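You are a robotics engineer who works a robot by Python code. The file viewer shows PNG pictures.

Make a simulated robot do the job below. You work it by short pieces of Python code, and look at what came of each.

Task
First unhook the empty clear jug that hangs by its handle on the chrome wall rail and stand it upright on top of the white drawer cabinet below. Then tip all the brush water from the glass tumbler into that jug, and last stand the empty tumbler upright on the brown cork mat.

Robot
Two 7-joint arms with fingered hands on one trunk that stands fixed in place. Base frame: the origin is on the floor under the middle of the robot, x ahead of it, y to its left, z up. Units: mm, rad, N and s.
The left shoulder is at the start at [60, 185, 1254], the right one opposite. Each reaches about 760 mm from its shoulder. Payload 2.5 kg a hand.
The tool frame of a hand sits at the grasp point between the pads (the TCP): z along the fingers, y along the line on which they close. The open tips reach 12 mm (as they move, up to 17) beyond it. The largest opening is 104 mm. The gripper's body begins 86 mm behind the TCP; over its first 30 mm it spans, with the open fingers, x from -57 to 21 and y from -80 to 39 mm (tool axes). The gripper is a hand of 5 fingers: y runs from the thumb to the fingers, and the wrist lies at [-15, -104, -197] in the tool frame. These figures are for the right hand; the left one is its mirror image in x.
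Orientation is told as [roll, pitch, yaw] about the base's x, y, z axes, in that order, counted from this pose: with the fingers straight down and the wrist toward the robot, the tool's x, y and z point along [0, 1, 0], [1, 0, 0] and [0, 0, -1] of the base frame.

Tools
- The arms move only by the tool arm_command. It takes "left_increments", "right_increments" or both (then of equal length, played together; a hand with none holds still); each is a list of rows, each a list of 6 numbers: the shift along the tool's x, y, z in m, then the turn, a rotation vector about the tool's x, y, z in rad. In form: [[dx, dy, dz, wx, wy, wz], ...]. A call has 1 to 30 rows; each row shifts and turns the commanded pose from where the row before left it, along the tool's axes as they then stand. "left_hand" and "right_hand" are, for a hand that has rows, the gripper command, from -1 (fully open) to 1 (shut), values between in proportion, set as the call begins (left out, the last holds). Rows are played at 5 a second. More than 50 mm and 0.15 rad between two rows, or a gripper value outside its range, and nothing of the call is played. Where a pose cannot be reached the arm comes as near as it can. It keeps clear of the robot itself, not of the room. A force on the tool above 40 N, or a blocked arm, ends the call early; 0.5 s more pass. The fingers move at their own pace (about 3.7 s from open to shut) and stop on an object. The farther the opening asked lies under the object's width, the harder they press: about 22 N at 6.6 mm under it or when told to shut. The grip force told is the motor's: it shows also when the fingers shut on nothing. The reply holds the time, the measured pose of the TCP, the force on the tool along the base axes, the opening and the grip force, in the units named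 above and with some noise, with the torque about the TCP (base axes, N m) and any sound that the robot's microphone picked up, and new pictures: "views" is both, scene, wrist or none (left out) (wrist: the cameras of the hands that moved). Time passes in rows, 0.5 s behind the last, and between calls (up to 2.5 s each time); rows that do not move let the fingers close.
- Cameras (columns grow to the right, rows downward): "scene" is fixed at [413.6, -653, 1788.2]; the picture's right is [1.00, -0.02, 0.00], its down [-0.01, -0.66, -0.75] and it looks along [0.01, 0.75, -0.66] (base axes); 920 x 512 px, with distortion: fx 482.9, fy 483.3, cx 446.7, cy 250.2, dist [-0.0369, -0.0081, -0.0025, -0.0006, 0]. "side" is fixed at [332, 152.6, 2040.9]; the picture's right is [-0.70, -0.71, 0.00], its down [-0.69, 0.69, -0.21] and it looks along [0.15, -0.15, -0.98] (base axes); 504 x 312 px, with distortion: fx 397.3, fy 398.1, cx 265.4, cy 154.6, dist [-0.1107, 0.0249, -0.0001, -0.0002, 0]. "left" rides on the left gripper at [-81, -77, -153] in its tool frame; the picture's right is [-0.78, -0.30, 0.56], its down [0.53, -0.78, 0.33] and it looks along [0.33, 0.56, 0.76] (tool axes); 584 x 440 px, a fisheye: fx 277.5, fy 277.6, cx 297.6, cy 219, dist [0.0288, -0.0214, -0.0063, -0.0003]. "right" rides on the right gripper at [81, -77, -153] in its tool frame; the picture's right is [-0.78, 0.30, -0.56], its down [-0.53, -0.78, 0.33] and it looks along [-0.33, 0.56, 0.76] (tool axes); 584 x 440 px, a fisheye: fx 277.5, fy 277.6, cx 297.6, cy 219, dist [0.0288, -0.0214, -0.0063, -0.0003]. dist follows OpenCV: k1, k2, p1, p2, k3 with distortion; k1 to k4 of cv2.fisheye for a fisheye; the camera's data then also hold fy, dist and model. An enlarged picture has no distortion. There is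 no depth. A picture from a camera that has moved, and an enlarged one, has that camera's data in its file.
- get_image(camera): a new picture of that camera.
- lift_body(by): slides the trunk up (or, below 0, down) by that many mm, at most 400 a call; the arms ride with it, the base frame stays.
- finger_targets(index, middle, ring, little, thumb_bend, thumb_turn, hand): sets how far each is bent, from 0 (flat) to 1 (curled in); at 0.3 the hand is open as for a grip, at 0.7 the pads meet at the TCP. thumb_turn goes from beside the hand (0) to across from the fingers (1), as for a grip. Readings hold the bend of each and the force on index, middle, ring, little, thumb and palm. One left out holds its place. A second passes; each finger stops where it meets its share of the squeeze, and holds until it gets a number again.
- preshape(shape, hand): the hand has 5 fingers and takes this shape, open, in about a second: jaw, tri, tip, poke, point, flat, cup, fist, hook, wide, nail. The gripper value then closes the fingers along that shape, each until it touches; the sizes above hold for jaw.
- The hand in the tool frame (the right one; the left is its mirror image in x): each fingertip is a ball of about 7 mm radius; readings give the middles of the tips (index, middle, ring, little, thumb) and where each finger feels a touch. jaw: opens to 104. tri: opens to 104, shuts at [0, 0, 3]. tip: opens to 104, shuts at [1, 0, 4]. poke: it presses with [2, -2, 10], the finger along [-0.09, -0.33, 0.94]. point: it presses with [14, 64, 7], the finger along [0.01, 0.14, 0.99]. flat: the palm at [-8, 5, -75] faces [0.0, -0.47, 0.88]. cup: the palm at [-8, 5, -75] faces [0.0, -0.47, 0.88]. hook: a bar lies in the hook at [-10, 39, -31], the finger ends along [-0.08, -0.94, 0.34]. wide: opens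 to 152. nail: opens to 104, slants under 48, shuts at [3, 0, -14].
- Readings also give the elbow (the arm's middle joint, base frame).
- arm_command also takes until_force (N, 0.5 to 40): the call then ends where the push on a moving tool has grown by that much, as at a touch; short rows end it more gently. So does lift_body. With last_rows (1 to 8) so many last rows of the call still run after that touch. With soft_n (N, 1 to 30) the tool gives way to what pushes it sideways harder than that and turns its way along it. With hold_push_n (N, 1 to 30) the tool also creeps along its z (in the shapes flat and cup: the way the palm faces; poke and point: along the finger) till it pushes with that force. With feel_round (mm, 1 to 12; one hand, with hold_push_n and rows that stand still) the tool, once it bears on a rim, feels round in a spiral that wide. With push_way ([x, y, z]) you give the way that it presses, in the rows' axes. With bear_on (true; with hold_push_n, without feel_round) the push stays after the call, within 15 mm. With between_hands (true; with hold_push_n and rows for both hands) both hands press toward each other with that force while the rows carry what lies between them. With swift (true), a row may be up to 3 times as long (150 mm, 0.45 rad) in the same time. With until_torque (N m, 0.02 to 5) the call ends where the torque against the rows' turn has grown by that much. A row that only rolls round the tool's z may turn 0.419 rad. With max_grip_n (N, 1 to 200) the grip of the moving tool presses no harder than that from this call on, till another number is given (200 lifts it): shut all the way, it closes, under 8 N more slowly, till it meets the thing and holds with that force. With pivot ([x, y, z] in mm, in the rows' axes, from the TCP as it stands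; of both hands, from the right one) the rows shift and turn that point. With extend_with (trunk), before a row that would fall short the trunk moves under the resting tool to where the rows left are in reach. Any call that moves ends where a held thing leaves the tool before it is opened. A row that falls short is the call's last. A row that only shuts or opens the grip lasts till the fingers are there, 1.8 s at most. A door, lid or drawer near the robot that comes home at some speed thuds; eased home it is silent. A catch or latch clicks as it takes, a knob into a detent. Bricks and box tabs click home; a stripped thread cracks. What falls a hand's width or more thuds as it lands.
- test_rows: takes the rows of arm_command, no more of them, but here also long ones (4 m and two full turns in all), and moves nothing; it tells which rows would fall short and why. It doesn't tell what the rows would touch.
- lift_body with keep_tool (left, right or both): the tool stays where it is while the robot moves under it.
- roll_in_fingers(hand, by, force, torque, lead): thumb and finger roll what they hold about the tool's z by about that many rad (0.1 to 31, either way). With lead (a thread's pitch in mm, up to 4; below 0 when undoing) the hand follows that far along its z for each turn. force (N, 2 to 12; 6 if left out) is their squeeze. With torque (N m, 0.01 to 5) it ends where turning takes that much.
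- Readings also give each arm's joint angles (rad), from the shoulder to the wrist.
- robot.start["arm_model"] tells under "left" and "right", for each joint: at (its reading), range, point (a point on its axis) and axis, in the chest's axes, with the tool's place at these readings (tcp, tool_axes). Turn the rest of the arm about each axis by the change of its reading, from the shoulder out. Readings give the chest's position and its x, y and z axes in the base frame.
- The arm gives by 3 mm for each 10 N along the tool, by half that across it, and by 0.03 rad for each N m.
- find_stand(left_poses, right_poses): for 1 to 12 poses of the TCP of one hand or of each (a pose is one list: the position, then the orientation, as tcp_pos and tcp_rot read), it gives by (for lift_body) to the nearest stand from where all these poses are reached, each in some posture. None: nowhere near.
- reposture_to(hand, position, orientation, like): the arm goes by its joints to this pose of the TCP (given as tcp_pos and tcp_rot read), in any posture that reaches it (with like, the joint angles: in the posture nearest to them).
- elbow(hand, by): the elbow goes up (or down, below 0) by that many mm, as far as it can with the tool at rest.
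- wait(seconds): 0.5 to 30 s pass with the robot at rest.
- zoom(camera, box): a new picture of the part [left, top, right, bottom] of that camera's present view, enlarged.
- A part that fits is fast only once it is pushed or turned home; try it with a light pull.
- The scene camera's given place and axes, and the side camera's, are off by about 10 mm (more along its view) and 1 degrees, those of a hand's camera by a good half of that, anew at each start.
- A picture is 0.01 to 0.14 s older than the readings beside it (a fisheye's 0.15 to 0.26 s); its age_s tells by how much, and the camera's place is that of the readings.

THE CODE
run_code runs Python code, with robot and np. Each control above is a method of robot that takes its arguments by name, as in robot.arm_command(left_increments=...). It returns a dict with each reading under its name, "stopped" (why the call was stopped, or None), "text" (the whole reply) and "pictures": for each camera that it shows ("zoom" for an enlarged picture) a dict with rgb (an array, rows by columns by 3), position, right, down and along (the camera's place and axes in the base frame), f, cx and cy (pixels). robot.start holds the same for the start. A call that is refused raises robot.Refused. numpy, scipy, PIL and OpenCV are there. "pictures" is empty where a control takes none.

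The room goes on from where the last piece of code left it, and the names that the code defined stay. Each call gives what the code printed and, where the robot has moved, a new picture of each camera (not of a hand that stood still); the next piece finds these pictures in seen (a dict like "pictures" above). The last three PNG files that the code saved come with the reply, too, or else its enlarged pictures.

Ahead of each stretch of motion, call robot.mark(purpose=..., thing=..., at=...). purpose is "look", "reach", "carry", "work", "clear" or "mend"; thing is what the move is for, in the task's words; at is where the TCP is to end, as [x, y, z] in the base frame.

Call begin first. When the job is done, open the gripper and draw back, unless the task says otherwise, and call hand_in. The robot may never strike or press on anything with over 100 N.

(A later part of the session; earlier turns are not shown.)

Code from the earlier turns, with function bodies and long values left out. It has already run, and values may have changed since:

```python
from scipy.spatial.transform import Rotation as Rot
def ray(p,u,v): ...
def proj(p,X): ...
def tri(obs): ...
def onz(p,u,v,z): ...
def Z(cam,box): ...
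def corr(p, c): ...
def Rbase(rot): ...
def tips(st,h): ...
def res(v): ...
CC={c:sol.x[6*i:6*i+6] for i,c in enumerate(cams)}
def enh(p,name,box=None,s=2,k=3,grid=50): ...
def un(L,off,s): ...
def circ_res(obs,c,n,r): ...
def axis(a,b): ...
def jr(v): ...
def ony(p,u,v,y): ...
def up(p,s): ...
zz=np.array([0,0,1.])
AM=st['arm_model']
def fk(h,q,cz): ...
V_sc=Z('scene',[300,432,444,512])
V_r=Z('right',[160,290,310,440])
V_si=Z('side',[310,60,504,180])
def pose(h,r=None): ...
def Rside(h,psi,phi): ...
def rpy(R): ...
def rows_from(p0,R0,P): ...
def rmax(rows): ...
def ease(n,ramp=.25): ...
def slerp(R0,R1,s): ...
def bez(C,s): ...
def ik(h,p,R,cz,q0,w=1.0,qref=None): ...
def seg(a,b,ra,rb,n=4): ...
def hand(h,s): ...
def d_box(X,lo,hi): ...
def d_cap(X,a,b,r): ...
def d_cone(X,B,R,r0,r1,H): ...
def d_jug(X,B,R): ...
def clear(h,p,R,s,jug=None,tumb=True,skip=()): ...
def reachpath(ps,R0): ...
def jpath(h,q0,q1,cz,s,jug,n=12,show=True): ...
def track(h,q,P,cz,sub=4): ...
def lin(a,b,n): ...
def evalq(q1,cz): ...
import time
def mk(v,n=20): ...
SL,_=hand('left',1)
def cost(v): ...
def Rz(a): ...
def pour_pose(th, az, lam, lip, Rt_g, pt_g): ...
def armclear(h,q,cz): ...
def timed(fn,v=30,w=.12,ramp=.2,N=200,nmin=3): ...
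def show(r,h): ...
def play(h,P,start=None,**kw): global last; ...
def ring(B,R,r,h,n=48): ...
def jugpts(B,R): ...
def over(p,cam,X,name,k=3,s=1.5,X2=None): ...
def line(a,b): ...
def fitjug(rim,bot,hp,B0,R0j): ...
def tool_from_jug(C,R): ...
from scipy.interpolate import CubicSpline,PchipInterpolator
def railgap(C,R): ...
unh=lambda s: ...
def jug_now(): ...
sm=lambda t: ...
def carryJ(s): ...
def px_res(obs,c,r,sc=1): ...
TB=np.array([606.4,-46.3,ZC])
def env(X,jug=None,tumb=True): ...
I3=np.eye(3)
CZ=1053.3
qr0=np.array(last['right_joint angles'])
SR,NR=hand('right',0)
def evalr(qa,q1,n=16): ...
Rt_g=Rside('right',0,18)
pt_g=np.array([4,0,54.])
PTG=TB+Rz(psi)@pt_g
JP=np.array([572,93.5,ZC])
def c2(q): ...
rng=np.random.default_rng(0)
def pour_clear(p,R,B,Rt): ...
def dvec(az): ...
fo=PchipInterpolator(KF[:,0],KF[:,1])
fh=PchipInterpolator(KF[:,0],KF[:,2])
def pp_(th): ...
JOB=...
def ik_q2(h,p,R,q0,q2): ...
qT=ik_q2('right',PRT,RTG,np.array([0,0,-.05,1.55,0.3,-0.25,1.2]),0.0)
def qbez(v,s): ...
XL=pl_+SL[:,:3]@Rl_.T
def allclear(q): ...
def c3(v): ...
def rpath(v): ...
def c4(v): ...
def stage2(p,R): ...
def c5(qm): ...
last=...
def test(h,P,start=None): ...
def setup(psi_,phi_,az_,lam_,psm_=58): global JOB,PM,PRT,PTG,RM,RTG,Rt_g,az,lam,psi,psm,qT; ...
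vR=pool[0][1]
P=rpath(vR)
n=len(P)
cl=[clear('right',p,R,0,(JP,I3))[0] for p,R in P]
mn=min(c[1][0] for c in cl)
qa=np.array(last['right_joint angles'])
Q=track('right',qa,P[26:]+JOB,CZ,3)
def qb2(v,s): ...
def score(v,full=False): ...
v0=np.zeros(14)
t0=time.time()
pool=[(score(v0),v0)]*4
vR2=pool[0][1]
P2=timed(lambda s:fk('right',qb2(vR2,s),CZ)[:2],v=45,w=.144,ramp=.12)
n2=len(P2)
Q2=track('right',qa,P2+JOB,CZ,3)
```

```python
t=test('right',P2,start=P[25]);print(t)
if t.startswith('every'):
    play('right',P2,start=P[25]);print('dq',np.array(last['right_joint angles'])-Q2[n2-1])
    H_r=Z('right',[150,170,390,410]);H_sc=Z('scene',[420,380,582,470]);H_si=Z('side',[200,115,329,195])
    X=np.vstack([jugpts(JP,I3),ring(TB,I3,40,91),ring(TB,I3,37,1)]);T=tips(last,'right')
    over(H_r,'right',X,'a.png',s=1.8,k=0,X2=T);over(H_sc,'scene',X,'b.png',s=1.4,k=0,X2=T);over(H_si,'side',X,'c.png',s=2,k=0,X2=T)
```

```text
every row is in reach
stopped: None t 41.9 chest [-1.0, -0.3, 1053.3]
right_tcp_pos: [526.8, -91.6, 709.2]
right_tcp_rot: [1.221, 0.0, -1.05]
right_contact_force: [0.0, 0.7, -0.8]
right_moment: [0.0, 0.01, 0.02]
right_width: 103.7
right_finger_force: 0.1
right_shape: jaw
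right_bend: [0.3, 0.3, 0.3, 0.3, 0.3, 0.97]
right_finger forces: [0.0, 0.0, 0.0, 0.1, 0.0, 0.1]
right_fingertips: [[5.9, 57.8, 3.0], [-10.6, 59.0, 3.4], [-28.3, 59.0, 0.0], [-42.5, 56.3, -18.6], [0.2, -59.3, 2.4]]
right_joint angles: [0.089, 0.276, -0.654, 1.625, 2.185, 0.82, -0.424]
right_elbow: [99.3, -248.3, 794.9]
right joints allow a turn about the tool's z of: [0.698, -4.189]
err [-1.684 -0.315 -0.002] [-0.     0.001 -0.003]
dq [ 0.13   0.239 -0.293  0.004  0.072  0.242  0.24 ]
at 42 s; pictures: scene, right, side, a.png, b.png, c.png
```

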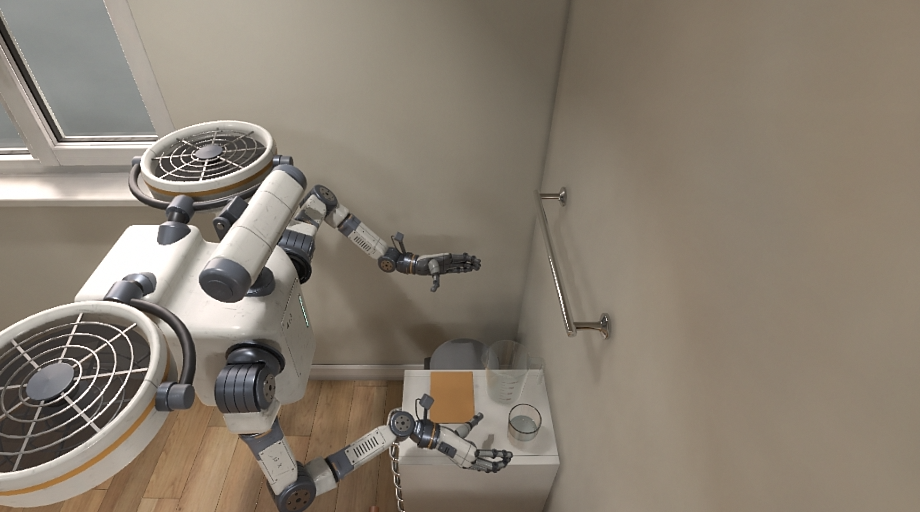

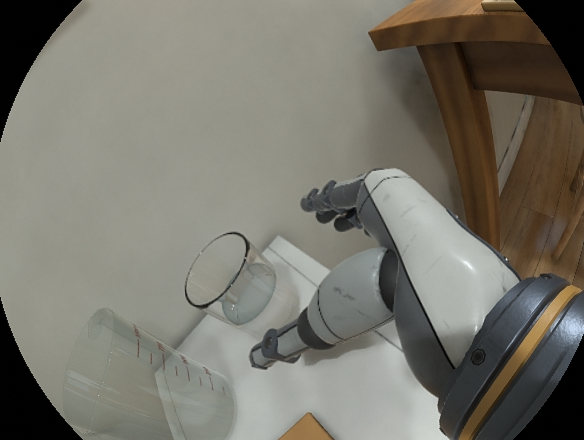

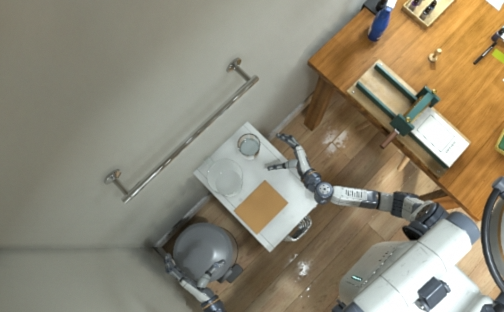

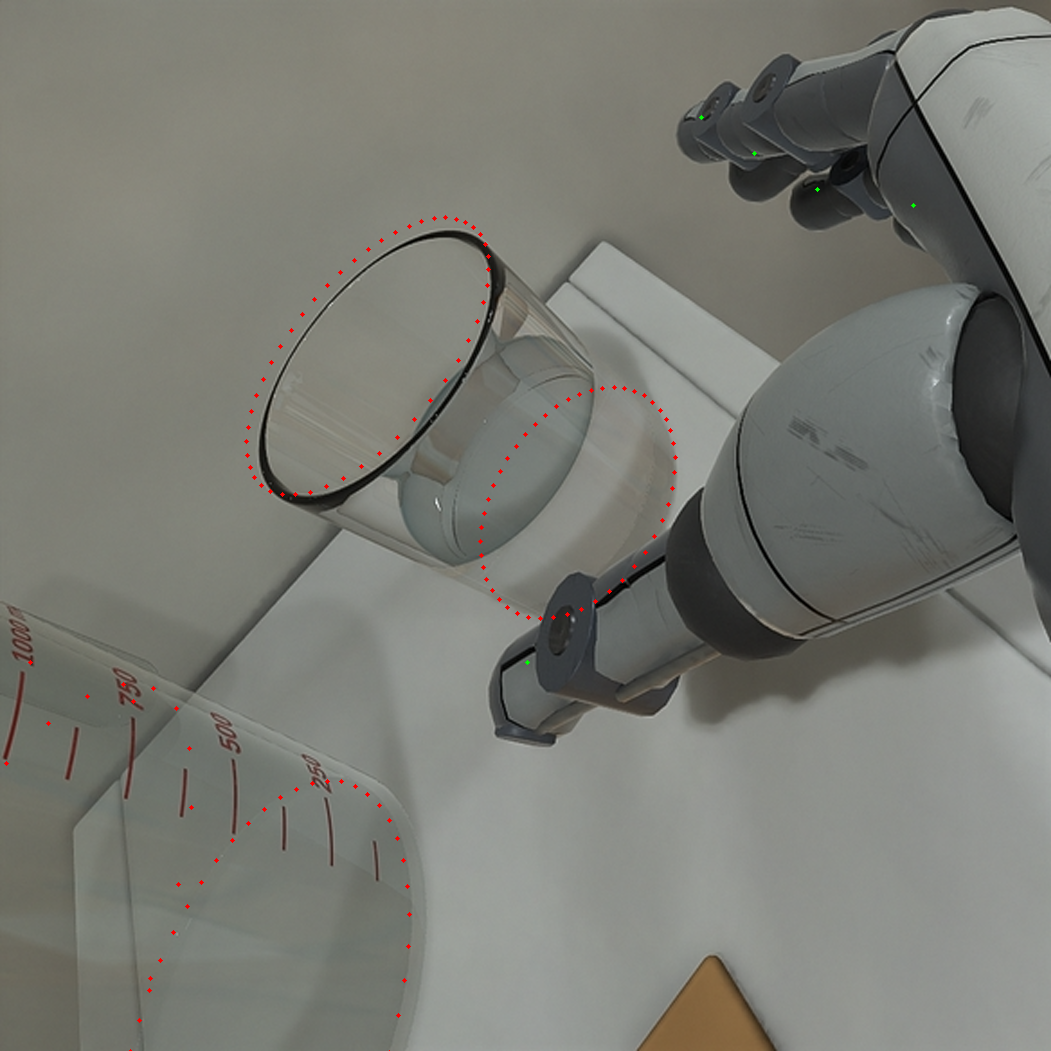

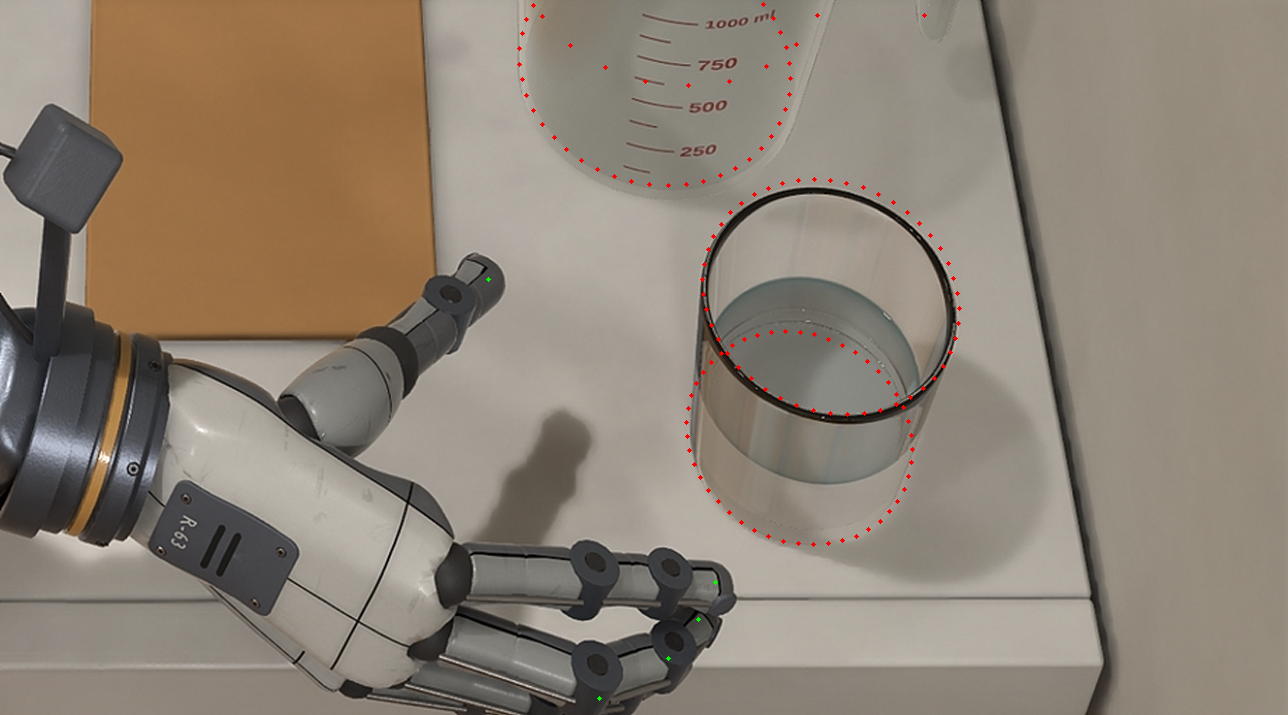

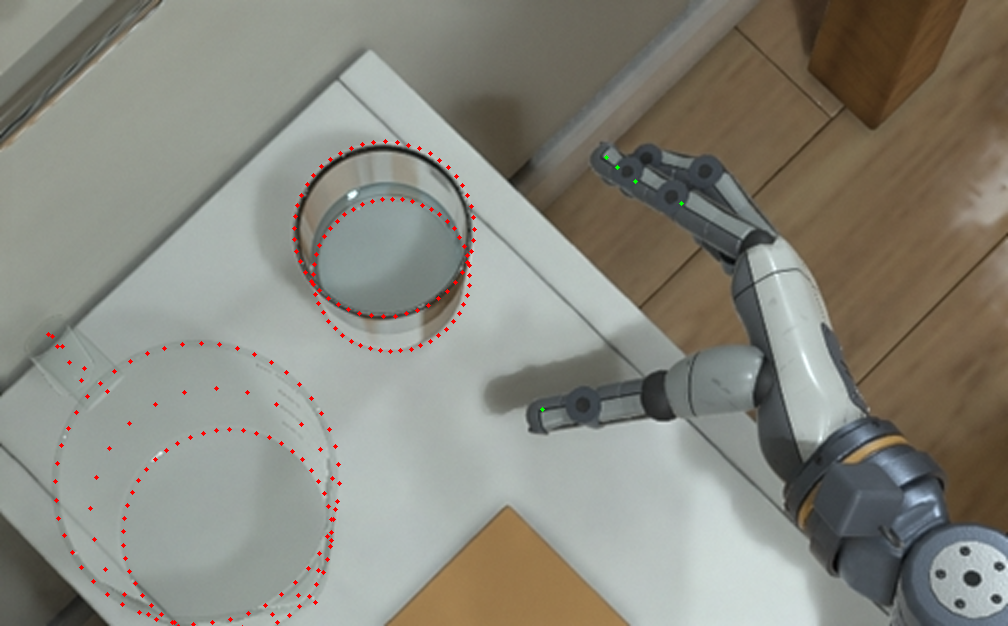

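```python
qb=np.array(last['right_joint angles']);print(qa,qb)
rg0=AM['right']['range'][1][0]
for c in(-.05,0,.04,.07,.09,.11):
    AM['right']['range'][1][0]=c
    print(c,track('right',qr0,P[:26],CZ,3)[-1].round(3),track('right',qa,P2,CZ,3)[-1].round(3))
AM['right']['range'][1][0]=rg0
# all elbow places along the pour
def swivel(p,R):
    w=p+R@[-15,-104,-197];s=np.array([59.5,-185,CZ]);d=np.linalg.norm(w-s);u=(w-s)/d;L1,L2=270.7,260.8
    a=(L1**2-L2**2+d*d)/(2*d);r=np.sqrt(max(L1**2-a*a,0));dn=-zz+u*u[2];dn/=np.linalg.norm(dn);out=np.cross(dn,u);res=[]
    for ang in(0,20,40,60,80,100):
        e=s+u*a+r*(dn*np.cos(np.radians(ang))+out*np.sin(np.radians(ang)));S=np.vstack([seg(s,e,50,52,8),seg(e,w,52,42,8)])
        res.append((ang,e.round().astype(int).tolist(),round((d_cap(S[:,:3],(279,-318,858),(279,-400,858),12)-S[:,3]).min())))
    return w.round(),res
for i in(2,5,8,11,14,17,19):print(i,*swivel(*JOB[i]))
K_sc=Z('scene',[170,270,460,512]);K_si=Z('side',[300,150,504,312])
```

```text
[ 0.675  0.094 -1.271  1.255  0.335  1.574 -1.904] [ 0.089  0.276 -0.654  1.625  2.185  0.82  -0.424]
-0.05 [ 0.502  0.008 -0.99   1.258  0.065  1.526 -1.715] [-0.007  0.116 -0.449  1.621  2.129  0.654 -0.583]
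0 [ 0.502  0.008 -0.99   1.258  0.065  1.526 -1.715] [ 0.03   0.184 -0.53   1.621  2.149  0.721 -0.516]
0.04 [ 0.556  0.04  -1.08   1.258  0.154  1.533 -1.779] [ 0.072  0.249 -0.615  1.621  2.175  0.787 -0.451]
0.07 [ 0.62   0.07  -1.184  1.258  0.255  1.548 -1.851] [ 0.127  0.316 -0.715  1.621  2.209  0.86  -0.381]
0.09 [ 0.677  0.09  -1.272  1.258  0.338  1.566 -1.91 ] [ 0.249  0.423 -0.913  1.621  2.281  0.986 -0.255]
0.11 [ 0.761  0.11  -1.403  1.258  0.458  1.601 -1.993] [ 0.315  0.465 -1.013  1.621  2.318  1.042 -0.196]
2 [393. -49. 728.] [(0, [163, -143, 807], 151), (20, [181, -176, 811], 115), (40, [205, -201, 825], 78), (60, [232, -216, 847], 49), (80, [259, -219, 873], 38), (100, [282, -210, 901], 52)]
5 [378. -89. 806.] [(0, [128, -164, 792], 140), (20, [150, -217, 800], 100), (40, [181, -260, 824], 51), (60, [217, -288, 859], 5), (80, [254, -298, 903], -9), (100, [287, -288, 949], 32)]
8 [373. -34. 877.] [(0, [148, -142, 801], 157), (20, [179, -196, 811], 101), (40, [216, -239, 839], 39), (60, [253, -265, 881], -1), (80, [286, -273, 934], 24), (100, [311, -261, 990], 83)]
11 [368.  16. 890.] [(0, [160, -120, 811], 168), (20, [196, -167, 820], 112), (40, [235, -204, 848], 59), (60, [271, -226, 890], 33), (80, [302, -231, 942], 59), (100, [322, -218, 997], 112)]
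14 [365.  56. 881.] [(0, [166, -101, 819], 178), (20, [203, -141, 828], 131), (40, [241, -172, 853], 87), (60, [277, -189, 892], 69), (80, [305, -191, 939], 89), (100, [323, -177, 990], 134)]
17 [361.  98. 858.] [(0, [172, -79, 831], 190), (20, [206, -111, 838], 154), (40, [241, -134, 860], 124), (60, [273, -145, 892], 112), (80, [298, -144, 932], 126), (100, [313, -130, 974], 157)]
19 [359. 123. 841.] [(0, [177, -64, 842], 198), (20, [208, -89, 848], 171), (40, [238, -107, 866], 150), (60, [266, -115, 893], 142), (80, [288, -113, 927], 151), (100, [300, -100, 963], 174)]
at 42 s; pictures: 103_zoom.png, 104_zoom.png
```

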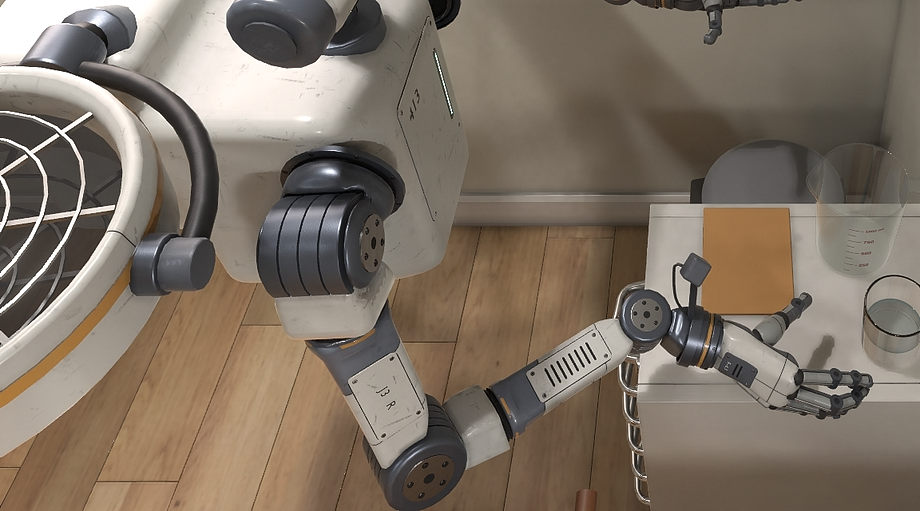

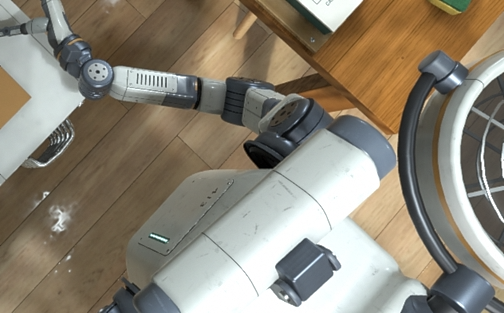

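```python
def worst(w,cz):
    s=np.array([59.5,-185,cz]);d=np.linalg.norm(w-s);u=(w-s)/d;L1,L2=270.7,260.8
    if d>529:return -99
    a=(L1**2-L2**2+d*d)/(2*d);r=np.sqrt(max(L1**2-a*a,0));dn=-zz+u*u[2];dn/=np.linalg.norm(dn);out=np.cross(dn,u);m=999
    for ang in np.radians(np.arange(0,130,8)):
        e=s+u*a+r*(dn*np.cos(ang)+out*np.sin(ang));S=np.vstack([seg(s,e,50,52,8),seg(e,w,52,42,8)])
        m=min(m,(d_cap(S[:,:3],(279,-318,858),(279,-400,858),12)-S[:,3]).min())
    return round(m)
for cz in(1053,1093):
    print(cz,'y=',list(range(-80,101,20)))
    for z in(730,770,810,850,890):print(z,[worst(np.array([375.,y,z]),cz) for y in range(-80,101,20)])
WR=np.array([-15,-104,-197.])
for a_,l_ in((95,50),(100,55),(105,60),(90,60),(110,60)):
    print(a_,l_,[(th,(lambda p,R,*_:(p+R@WR).round().astype(int).tolist())(*pour_pose(th,a_,l_,JP+[0,0,145+float(fh(th))]-dvec(a_)*float(fo(th)),Rt_g,pt_g))) for th in(0,30,55,90,120)])
print('crank',tri([(corr(V_sc,CC['scene']),475,473),(corr(V_r,CC['right']),242,276),(corr(V_si,CC['side']),179,227)]))
```

```text
1053 y= [-80, -60, -40, -20, 0, 20, 40, 60, 80, 100]
730 [6, 18, 33, 51, 69, 89, 112, 137, 165, -99]
770 [-8, 2, 14, 29, 46, 65, 85, 107, 130, 154]
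810 [-12, -7, 3, 17, 33, 50, 69, 89, 111, 134]
850 [-11, -10, -2, 10, 25, 42, 61, 80, 101, 122]
890 [-11, -11, -4, 8, 24, 40, 58, 77, 96, 117]
1093 y= [-80, -60, -40, -20, 0, 20, 40, 60, 80, 100]
730 [40, 54, 70, 89, 111, 138, -99, -99, -99, -99]
770 [22, 31, 44, 59, 76, 95, 117, 143, 175, -99]
810 [15, 21, 30, 42, 57, 74, 93, 114, 137, 164]
850 [13, 16, 22, 33, 47, 62, 80, 99, 120, 142]
890 [15, 15, 20, 29, 41, 56, 73, 91, 111, 132]
95 50 [(0, [378, -89, 806]), (30, [372, -28, 880]), (55, [368, 19, 890]), (90, [363, 74, 872]), (120, [359, 120, 843])]
100 55 [(0, [388, -88, 806]), (30, [378, -30, 871]), (55, [371, 11, 875]), (90, [363, 56, 853]), (120, [357, 92, 827])]
105 60 [(0, [399, -85, 806]), (30, [385, -31, 861]), (55, [375, 4, 860]), (90, [366, 37, 835]), (120, [359, 64, 811])]
90 60 [(0, [359, -35, 806]), (30, [359, 22, 861]), (55, [359, 58, 860]), (90, [359, 93, 835]), (120, [359, 120, 811])]
110 60 [(0, [415, -100, 806]), (30, [396, -47, 861]), (55, [384, -13, 860]), (90, [372, 20, 835]), (120, [362, 46, 811])]
crank (array([ 278.729, -310.121,  862.656]), array([0.079, 1.582, 1.577]))
at 42 s; pictures: none, as the robot has not moved
```

```python
cmdR=P2[-1]
for x,z in((370,730),(360,810),(360,870),(230,735),(290,800)):
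    for y in(-40,0,40,80,120):
        w=np.array([x,y,z],float);Rr_=Rz(45)@Rt_g;t=test('right',lin(cmdR,(w-Rr_@WR,Rr_),6),start=cmdR);print(w,worst(w,CZ),t[:130])
```

```text
[370. -40. 730.] 31 every row is in reach
[370.   0. 730.] 66 every row is in reach
[370.  40. 730.] 108 every row is in reach
[370.  80. 730.] 159 right hand would fall short: row 6 (row 6: the arm would meet the robot's body; short by 6.0 mm and 0.0 rad; the last pose is in r
[370. 120. 730.] -99 right hand would fall short: row 6 (row 6: the arm would meet the robot's body; short by 46.0 mm and 0.052 rad; the last pose is i
[360. -40. 810.] -1 every row is in reach
[360.   0. 810.] 28 every row is in reach
[360.  40. 810.] 63 every row is in reach
[360.  80. 810.] 104 every row is in reach
[360. 120. 810.] 148 every row is in reach
[360. -40. 870.] -7 every row is in reach
[360.   0. 870.] 18 every row is in reach
[360.  40. 870.] 54 every row is in reach
[360.  80. 870.] 92 every row is in reach
[360. 120. 870.] 134 every row is in reach
[230. -40. 735.] 3 every row is in reach
[230.   0. 735.] 32 every row is in reach
[230.  40. 735.] 67 every row is in reach
[230.  80. 735.] 105 every row is in reach
[230. 120. 735.] 147 every row is in reach
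[290. -40. 800.] -9 every row is in reach
[290.   0. 800.] 14 every row is in reach
[290.  40. 800.] 48 every row is in reach
[290.  80. 800.] 87 every row is in reach
[290. 120. 800.] 129 every row is in reach
at 42 s; pictures: scene, side
```

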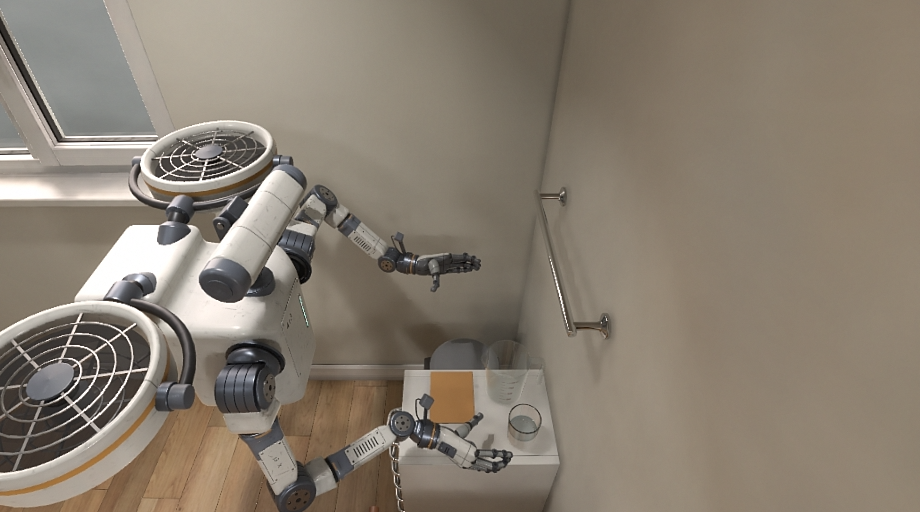

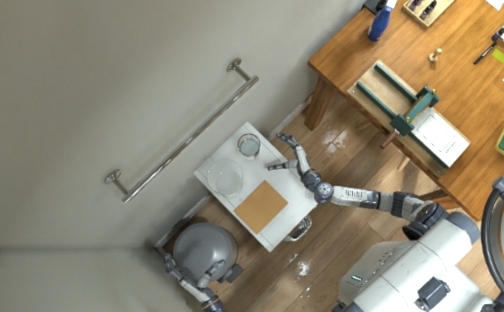

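```python
TB=np.array([606,-47,620.5]);pt_g=np.array([2,0,53.]);psi=22;lam=52
Rt_g=Rside('right',0,20);RTG=Rz(psi)@Rt_g;PTG=TB+Rz(psi)@pt_g;HT=90.
def pour_pose(th,az,lam,lip,Rt_g,pt_g):
    d=dvec(az);Rt=Rot.from_rotvec(np.cross(zz,d)*np.radians(th)).as_matrix()@Rz(az-lam)
    B=lip-Rt@np.array([40*np.cos(np.radians(lam)),40*np.sin(np.radians(lam)),HT])
    return B+Rt@pt_g,Rt@Rt_g,B,Rt
lip0=TB+dvec(psi+lam)*40+[0,0,HT]-(JP+[0,0,145]);print(lip0)
# u, tilt, azimuth, lip relative to the middle of the jug's rim
def mkK(lip0):return np.array([[-40,0,psi+lam,*lip0],[-25,0,psi+lam-3,lip0[0],lip0[1],lip0[2]+30],[0,2,66,52,-96,25],[15,15,72,38,-72,58],[30,30,81,20,-46,63],[45,45,89,5,-27,58],[55,55,93,2,-23,52],[70,70,97,2,-20,42],[85,85,100,3,-17,31],[100,100,103,3,-13,21],[115,115,105,2,-9,16],[122,122,106,2,-7,15]],float)
K=mkK(lip0);fK=PchipInterpolator(K[:,0],K[:,1:])
def pu(u):
    k=fK(u);return pour_pose(k[0],k[1],lam,JP+[0,0,145]+k[2:],Rt_g,pt_g)
TS=np.vstack([ring(np.zeros(3),I3,37+3*h/HT,h,36) for h in np.linspace(0,HT,12)])
U=np.r_[np.arange(-40,122,8),122]
for u in U:
    p,R,B,Rt=pu(u);w=p+R@WR;c=pour_clear(p,R,B,Rt);print(u,p.round(),w.round(),'crank',worst(w,CZ),'glass/hand',round(c[0]),round(c[1]),c[2],clear('right',p,R,-.5,None,False)[0])
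AP=timed(lambda s:(bez([cmdR[0],PTG-RTG[:,2]*55,PTG],s),slerp(cmdR[1],RTG,sm(s/.7))),v=16,ramp=.4)
print([clear('right',p,R,0,(JP,I3))[0] for p,R in AP],clear('right',PTG,RTG,0,(JP,I3))[:4],[worst(p+R@WR,CZ) for p,R in AP])
print(test('right',AP[1::2]+[pu(u)[:2] for u in U],start=cmdR))
for c in(-.4,-.2):
    AM['right']['range'][1][0]=c;print(track('right',qb,AP+[pu(u)[:2] for u in U],CZ)[len(AP)-1::3].round(2))
AM['right']['range'][1][0]=rg0
```

```text
[  45.025 -102.05   -55.5  ]
-40 [608. -46. 674.] [392. -21. 727.] crank 64 glass/hand 49 37 thumb ('cab', (9.5, 'little'))
-32 [607. -46. 689.] [392. -15. 743.] crank 58 glass/hand 48 35 thumb ('cab', (25.4, 'little'))
-24 [606. -46. 706.] [392.  -8. 759.] crank 54 glass/hand 46 33 thumb ('cab', (41.5, 'little'))
-16 [606. -45. 722.] [394.   0. 775.] crank 55 glass/hand 43 31 thumb ('cab', (57.8, 'little'))
-8 [608. -42. 738.] [398.  10. 792.] crank 59 glass/hand 41 27 thumb ('wall', (59.7, 'index'))
0 [609. -40. 755.] [400.  17. 810.] crank 60 glass/hand 39 23 thumb ('wall', (59.5, 'index'))
8 [604. -33. 780.] [395.  20. 838.] crank 53 glass/hand 33 17 thumb ('wall', (62.9, 'index'))
16 [596. -23. 800.] [386.  24. 861.] crank 49 glass/hand 28 15 thumb ('wall', (67.5, 'index'))
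24 [590. -12. 810.] [379.  25. 873.] crank 46 glass/hand 23 16 thumb ('wall', (70.7, 'index'))
32 [584.  -2. 818.] [372.  26. 882.] crank 45 glass/hand 21 19 thumb ('wall', (73.3, 'index'))
40 [579.   8. 823.] [366.  29. 886.] crank 45 glass/hand 20 19 thumb ('wall', (76.2, 'index'))
48 [578.  15. 827.] [364.  29. 888.] crank 45 glass/hand 22 19 thumb ('wall', (76.2, 'index'))
56 [579.  19. 829.] [364.  31. 888.] crank 46 glass/hand 24 18 thumb ('wall', (74.5, 'index'))
64 [580.  23. 831.] [364.  34. 886.] crank 49 glass/hand 27 17 thumb ('wall', (72.5, 'index'))
72 [582.  27. 832.] [364.  39. 882.] crank 54 glass/hand 28 17 thumb ('wall', (71.5, 'index'))
80 [583.  33. 832.] [365.  45. 876.] crank 60 glass/hand 29 16 thumb ('wall', (70.7, 'index'))
88 [584.  40. 832.] [364.  52. 869.] crank 66 glass/hand 29 16 thumb ('wall', (71.0, 'index'))
96 [584.  48. 832.] [362.  58. 861.] crank 72 glass/hand 23 16 thumb ('wall', (72.2, 'index'))
104 [583.  56. 832.] [360.  64. 853.] crank 79 glass/hand 19 18 thumb ('wall', (74.3, 'middle'))
112 [581.  65. 832.] [358.  72. 845.] crank 86 glass/hand 17 20 thumb ('wall', (77.5, 'index'))
120 [579.  74. 833.] [356.  78. 837.] crank 93 glass/hand 15 24 thumb ('wall', (80.6, 'index'))
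122 [579.  77. 833.] [355.  79. 835.] crank 94 glass/hand 15 25 thumb ('wall', (81.4, 'index'))
[('tumb', (51.5, 'index')), ('tumb', (44.7, 'index')), ('tumb', (36.5, 'index')), ('tumb', (28.5, 'index')), ('tumb', (21.0, 'thumb')), ('tumb', (13.6, 'index')), ('tumb', (7.7, 'index')), ('tumb', (4.2, 'index')), ('tumb', (2.9, 'index'))] [('tumb', (2.9, 'index')), ('cab', (11.1, 'little')), ('jug', (25.9, 'thumb')), ('mat', (45.2, 'wrist'))] [-10, -11, -8, 3, 19, 35, 49, 59, 64]
every row is in reach
[[ 0.43 -0.07 -0.69  0.91  1.93  0.85 -0.09]
 [ 0.4  -0.08 -0.65  1.06  1.99  0.94 -0.25]
 [ 0.43 -0.15 -0.61  1.17  2.03  1.1  -0.44]
 [ 0.43 -0.11 -0.69  1.46  2.17  1.19 -1.08]
 [ 0.48 -0.04 -0.82  1.55  2.25  1.19 -1.51]
 [ 0.57  0.   -0.95  1.5   2.24  1.17 -1.8 ]
 [ 0.65 -0.   -1.1   1.39  2.16  1.14 -2.01]
 [ 0.71 -0.04 -1.25  1.27  2.06  1.13 -2.22]]
[[ 0.43 -0.07 -0.69  0.91  1.93  0.85 -0.09]
 [ 0.4  -0.08 -0.65  1.06  1.99  0.94 -0.25]
 [ 0.43 -0.15 -0.61  1.17  2.03  1.1  -0.44]
 [ 0.43 -0.11 -0.69  1.46  2.17  1.19 -1.08]
 [ 0.48 -0.04 -0.82  1.55  2.25  1.19 -1.51]
 [ 0.57  0.   -0.95  1.5   2.24  1.17 -1.8 ]
 [ 0.65 -0.   -1.1   1.39  2.16  1.14 -2.01]
 [ 0.71 -0.04 -1.25  1.27  2.06  1.13 -2.22]]
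at 42 s; pictures: scene, side
```

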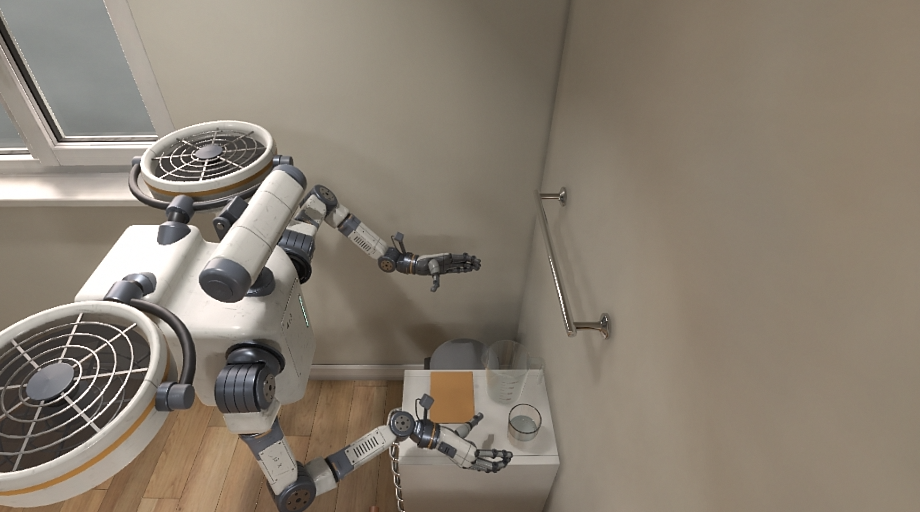

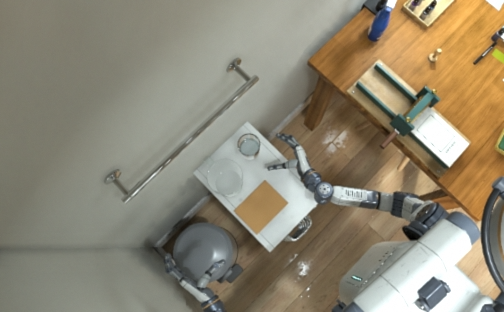

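```python
robot.mark(purpose='reach',thing='glass tumbler',at=[round(x) for x in PTG])
play('right',AP,start=cmdR,max_grip_n=16);cmdR=AP[-1]
if last['stopped'] is None:
    last=robot.arm_command(right_increments=[[0]*6]*3,right_hand=1,max_grip_n=16);show(last,'right')
    H_r=Z('right',[130,130,420,420]);H_sc=Z('scene',[440,380,602,470]);H_l=Z('left',[320,310,440,430])
    X=np.vstack([ring(TB,I3,40,HT),ring(TB,I3,37,1)]);T=tips(last,'right')
    over(H_r,'right',X,'a.png',s=1.8,k=0,X2=T);over(H_sc,'scene',X,'b.png',s=1.4,k=0,X2=T);over(H_l,'left',X,'c.png',s=1.5,k=0,X2=T)
```

```text
stopped: None t 44.1 chest [-1.0, -0.3, 1053.9]
right_tcp_pos: [604.8, -47.7, 675.3]
right_tcp_rot: [1.223, -0.003, -1.184]
right_contact_force: [0.2, -0.7, 1.2]
right_moment: [-0.01, 0.01, 0.0]
right_width: 103.7
right_finger_force: 0.1
right_shape: jaw
right_bend: [0.3, 0.3, 0.3, 0.3, 0.3, 0.97]
right_finger forces: [0.1, 0.0, 0.0, 0.0, 0.0, 0.0]
right_fingertips: [[5.9, 57.8, 3.0], [-10.6, 59.0, 3.4], [-28.3, 59.0, 0.0], [-42.5, 56.3, -18.6], [0.2, -59.3, 2.4]]
right_joint angles: [0.445, -0.033, -0.759, 0.923, 1.984, 0.883, -0.07]
right_elbow: [189.7, -161.2, 820.2]
right joints allow a turn about the tool's z of: [0.873, -1.047]
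err [-3.054 -1.449  1.8  ] [-0.002 -0.002  0.003]
stopped: None t 46.3 chest [-1.0, -0.3, 1053.8]
right_tcp_pos: [604.4, -47.4, 675.0]
right_tcp_rot: [1.223, -0.003, -1.184]
right_contact_force: [-0.9, 0.0, -0.2]
right_mean force: [0.14, -0.02, 0.14]
right_moment: [-0.02, -0.03, 0.0]
right_width: 67.5
right_finger_force: 16.2
right_shape: jaw
right_bend: [0.43, 0.43, 0.45, 0.49, 0.45, 0.99]
right_finger forces: [8.3, 4.8, 2.1, 0.0, 15.6, 0.1]
right_fingertips: [[6.1, 42.7, 4.0], [-11.0, 42.7, 3.5], [-28.5, 40.4, -0.1], [-42.2, 38.0, -11.9], [0.4, -41.2, 3.1]]
right_touch: [[5.7, 38.5, 3.7], [-10.4, 37.6, 4.1], [-26.8, 36.3, 1.5], -, [-0.1, -37.2, 2.6]]
right_joint angles: [0.442, -0.033, -0.757, 0.925, 1.984, 0.883, -0.073]
right_elbow: [186.4, -163.9, 815.2]
right joints allow a turn about the tool's z of: [0.873, -1.047]
at 46 s; pictures: scene, right, side, a.png, b.png, c.png
```

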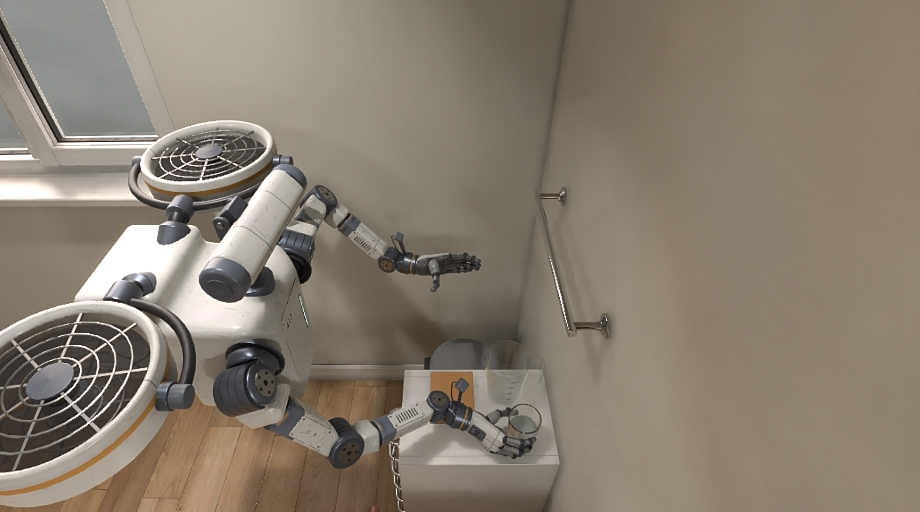

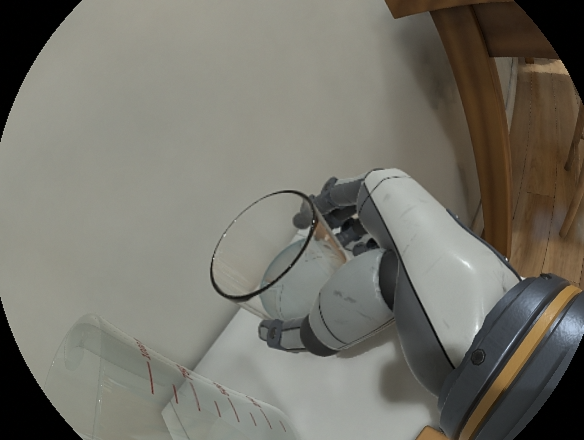

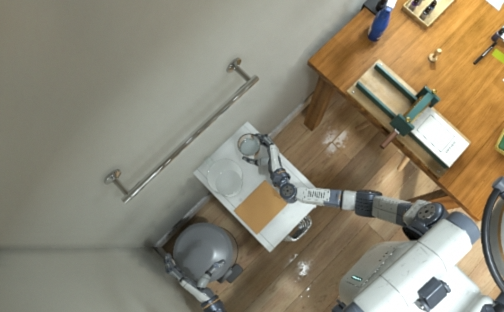

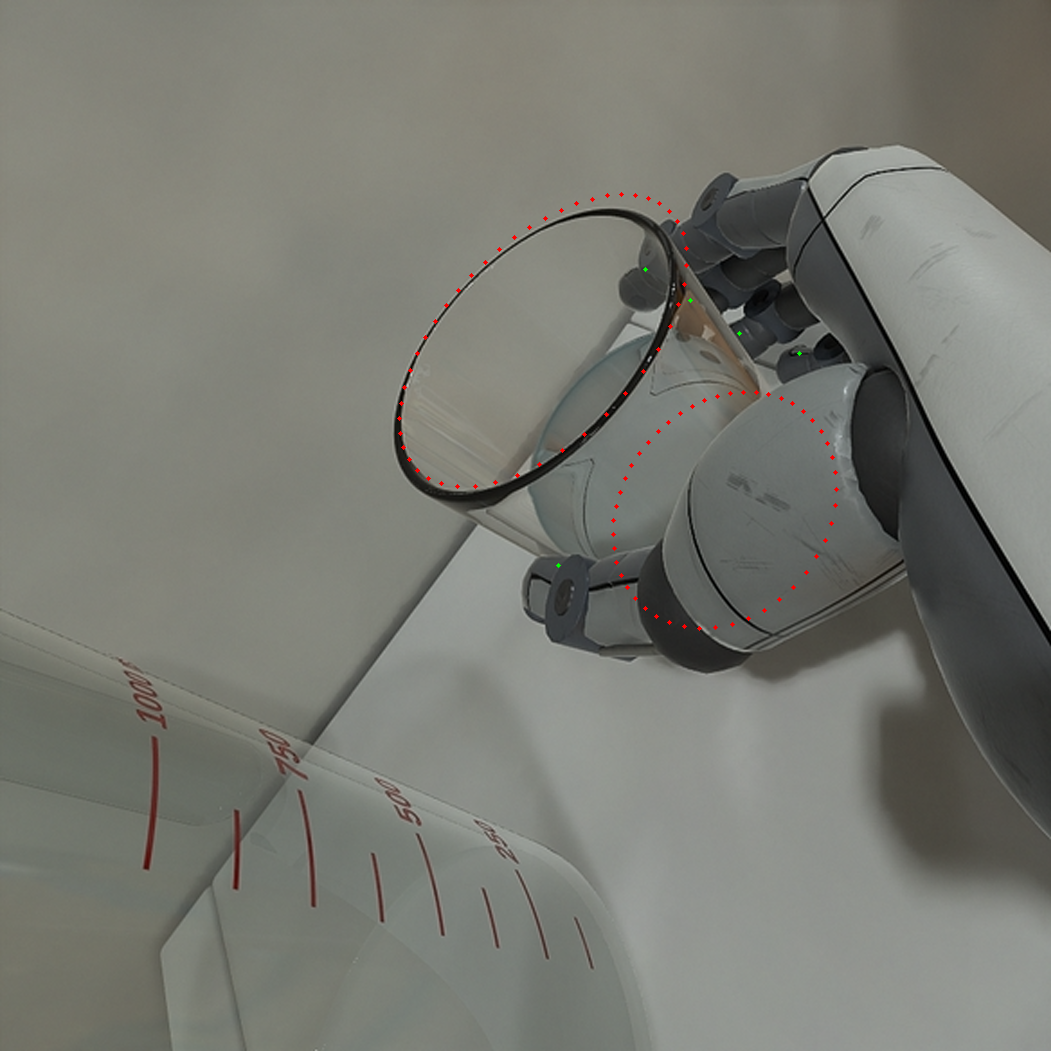

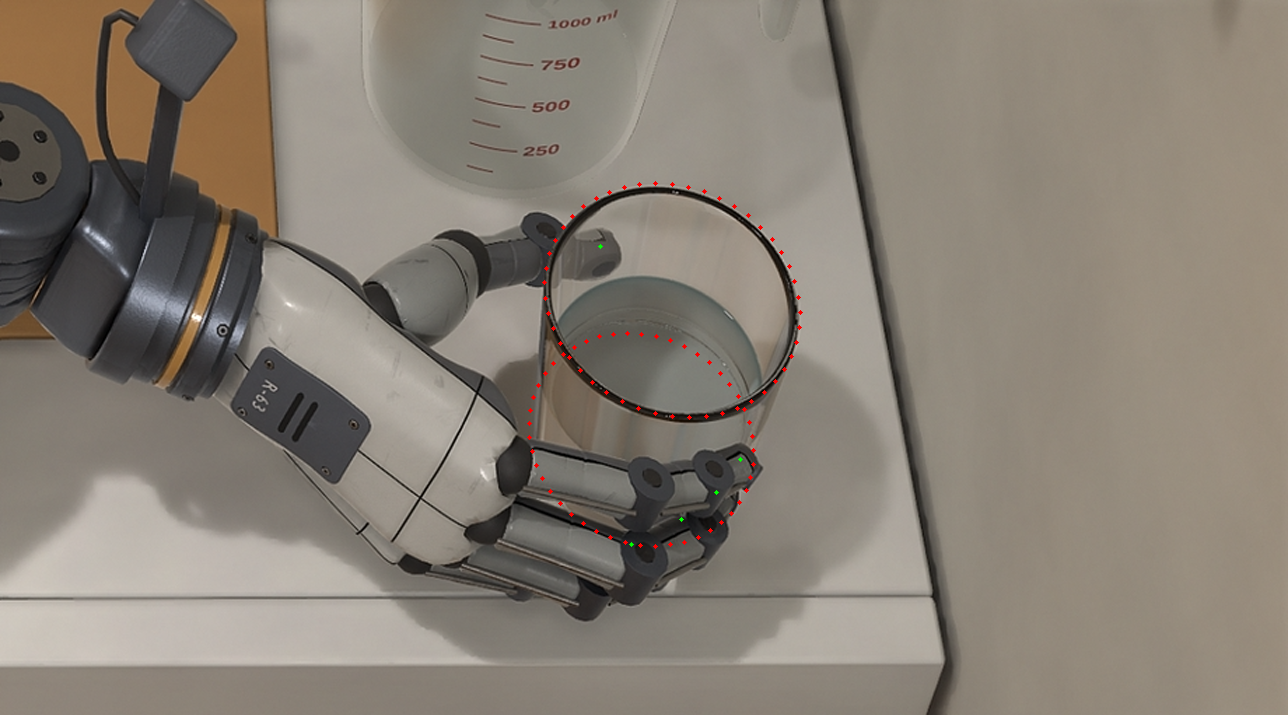

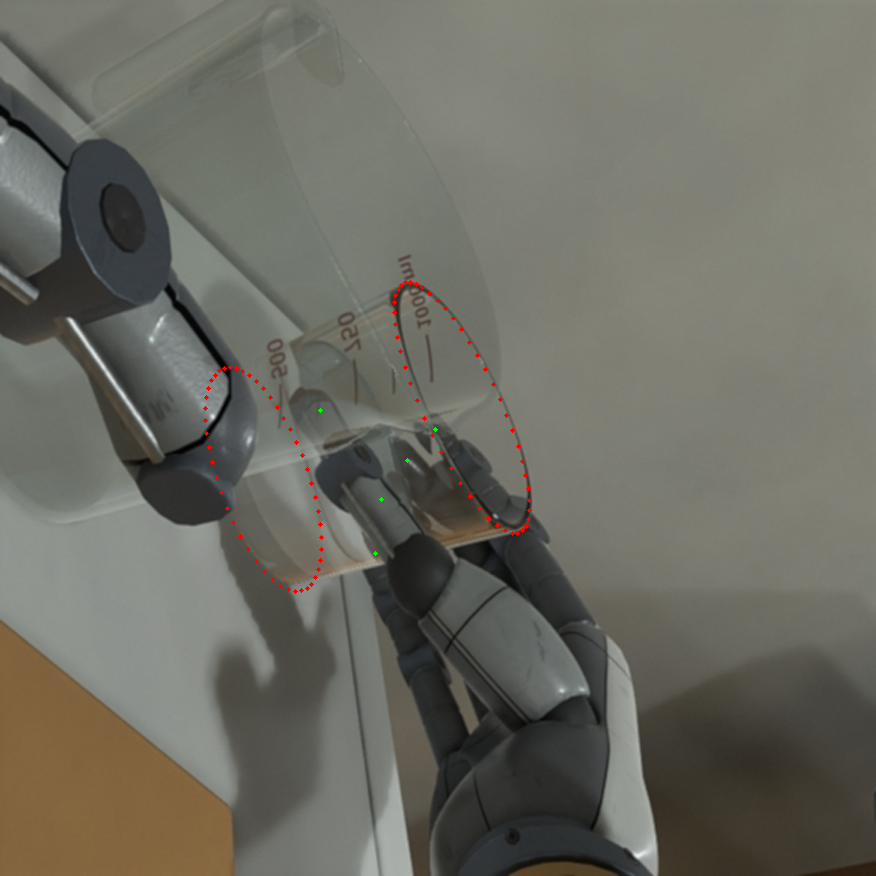

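```python
p,R=pose('right');pt_g=Rz(-psi)@(p-TB);Rt_g=Rz(-psi)@R;print(pt_g);cmdR=(p,R)
P3=timed(lambda s:pu(-40+80*s)[:2],v=14,w=.075,ramp=.3);print(rmax(rows_from(*cmdR,P3)))
t=test('right',P3,start=cmdR);print(t)
def tumb_now():
    p,R=pose('right');Rt=R@Rt_g.T;return p-Rt@pt_g,Rt
if t.startswith('every'):
    robot.mark(purpose='carry',thing='glass tumbler',at=[round(x) for x in P3[-1][0]])
    play('right',P3,start=cmdR);cmdR=P3[-1]
    H_r2=Z('right',[130,130,420,420]);H_sc=Z('scene',[430,320,610,420]);H_l=Z('left',[330,280,480,430])
    B,Rt=tumb_now();X=np.vstack([ring(B,Rt,40,HT),ring(B,Rt,37,1),ring(JP,I3,59.4,145)]);T=tips(last,'right')
    over(H_r2,'right',X,'a.png',s=1.8,k=0,X2=T);over(H_sc,'scene',X,'b.png',s=1.4,k=0,X2=T);over(H_l,'left',X,'c.png',s=1.5,k=0,X2=T)
```

```text
[-1.633  0.228 54.5  ]
(24, np.float64(13.4), np.float64(0.066))
every row is in reach
stopped: None t 51.5 chest [-0.7, -0.3, 1053.5]
right_tcp_pos: [578.1, 10.0, 823.8]
right_tcp_rot: [0.74, -0.524, -0.833]
right_contact_force: [-0.1, 0.6, -4.1]
right_moment: [0.05, -0.02, -0.03]
right_width: 67.2
right_finger_force: 16.1
right_shape: jaw
right_bend: [0.43, 0.44, 0.45, 0.49, 0.46, 0.99]
right_finger forces: [7.9, 4.2, 1.3, 0.0, 15.5, 0.0]
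right_fingertips: [[6.1, 43.2, 3.9], [-11.7, 41.0, 4.4], [-28.5, 40.4, -0.1], [-42.2, 38.0, -11.9], [-0.3, -42.3, 3.2]]
right_touch: [[5.6, 37.1, 3.8], [-11.7, 36.3, 3.1], [-27.0, 34.9, 1.9], -, [-0.3, -37.1, 3.7]]
right_joint angles: [0.642, 0.08, -1.025, 1.545, 2.435, 1.375, -1.223]
right_elbow: [231.5, -189.4, 842.7]
right joints allow a turn about the tool's z of: [0.698, -6.109]
err [ 2.116  2.014 -1.515] [ 0.004  0.008 -0.004]
at 52 s; pictures: scene, right, side, a.png, b.png, c.png
```

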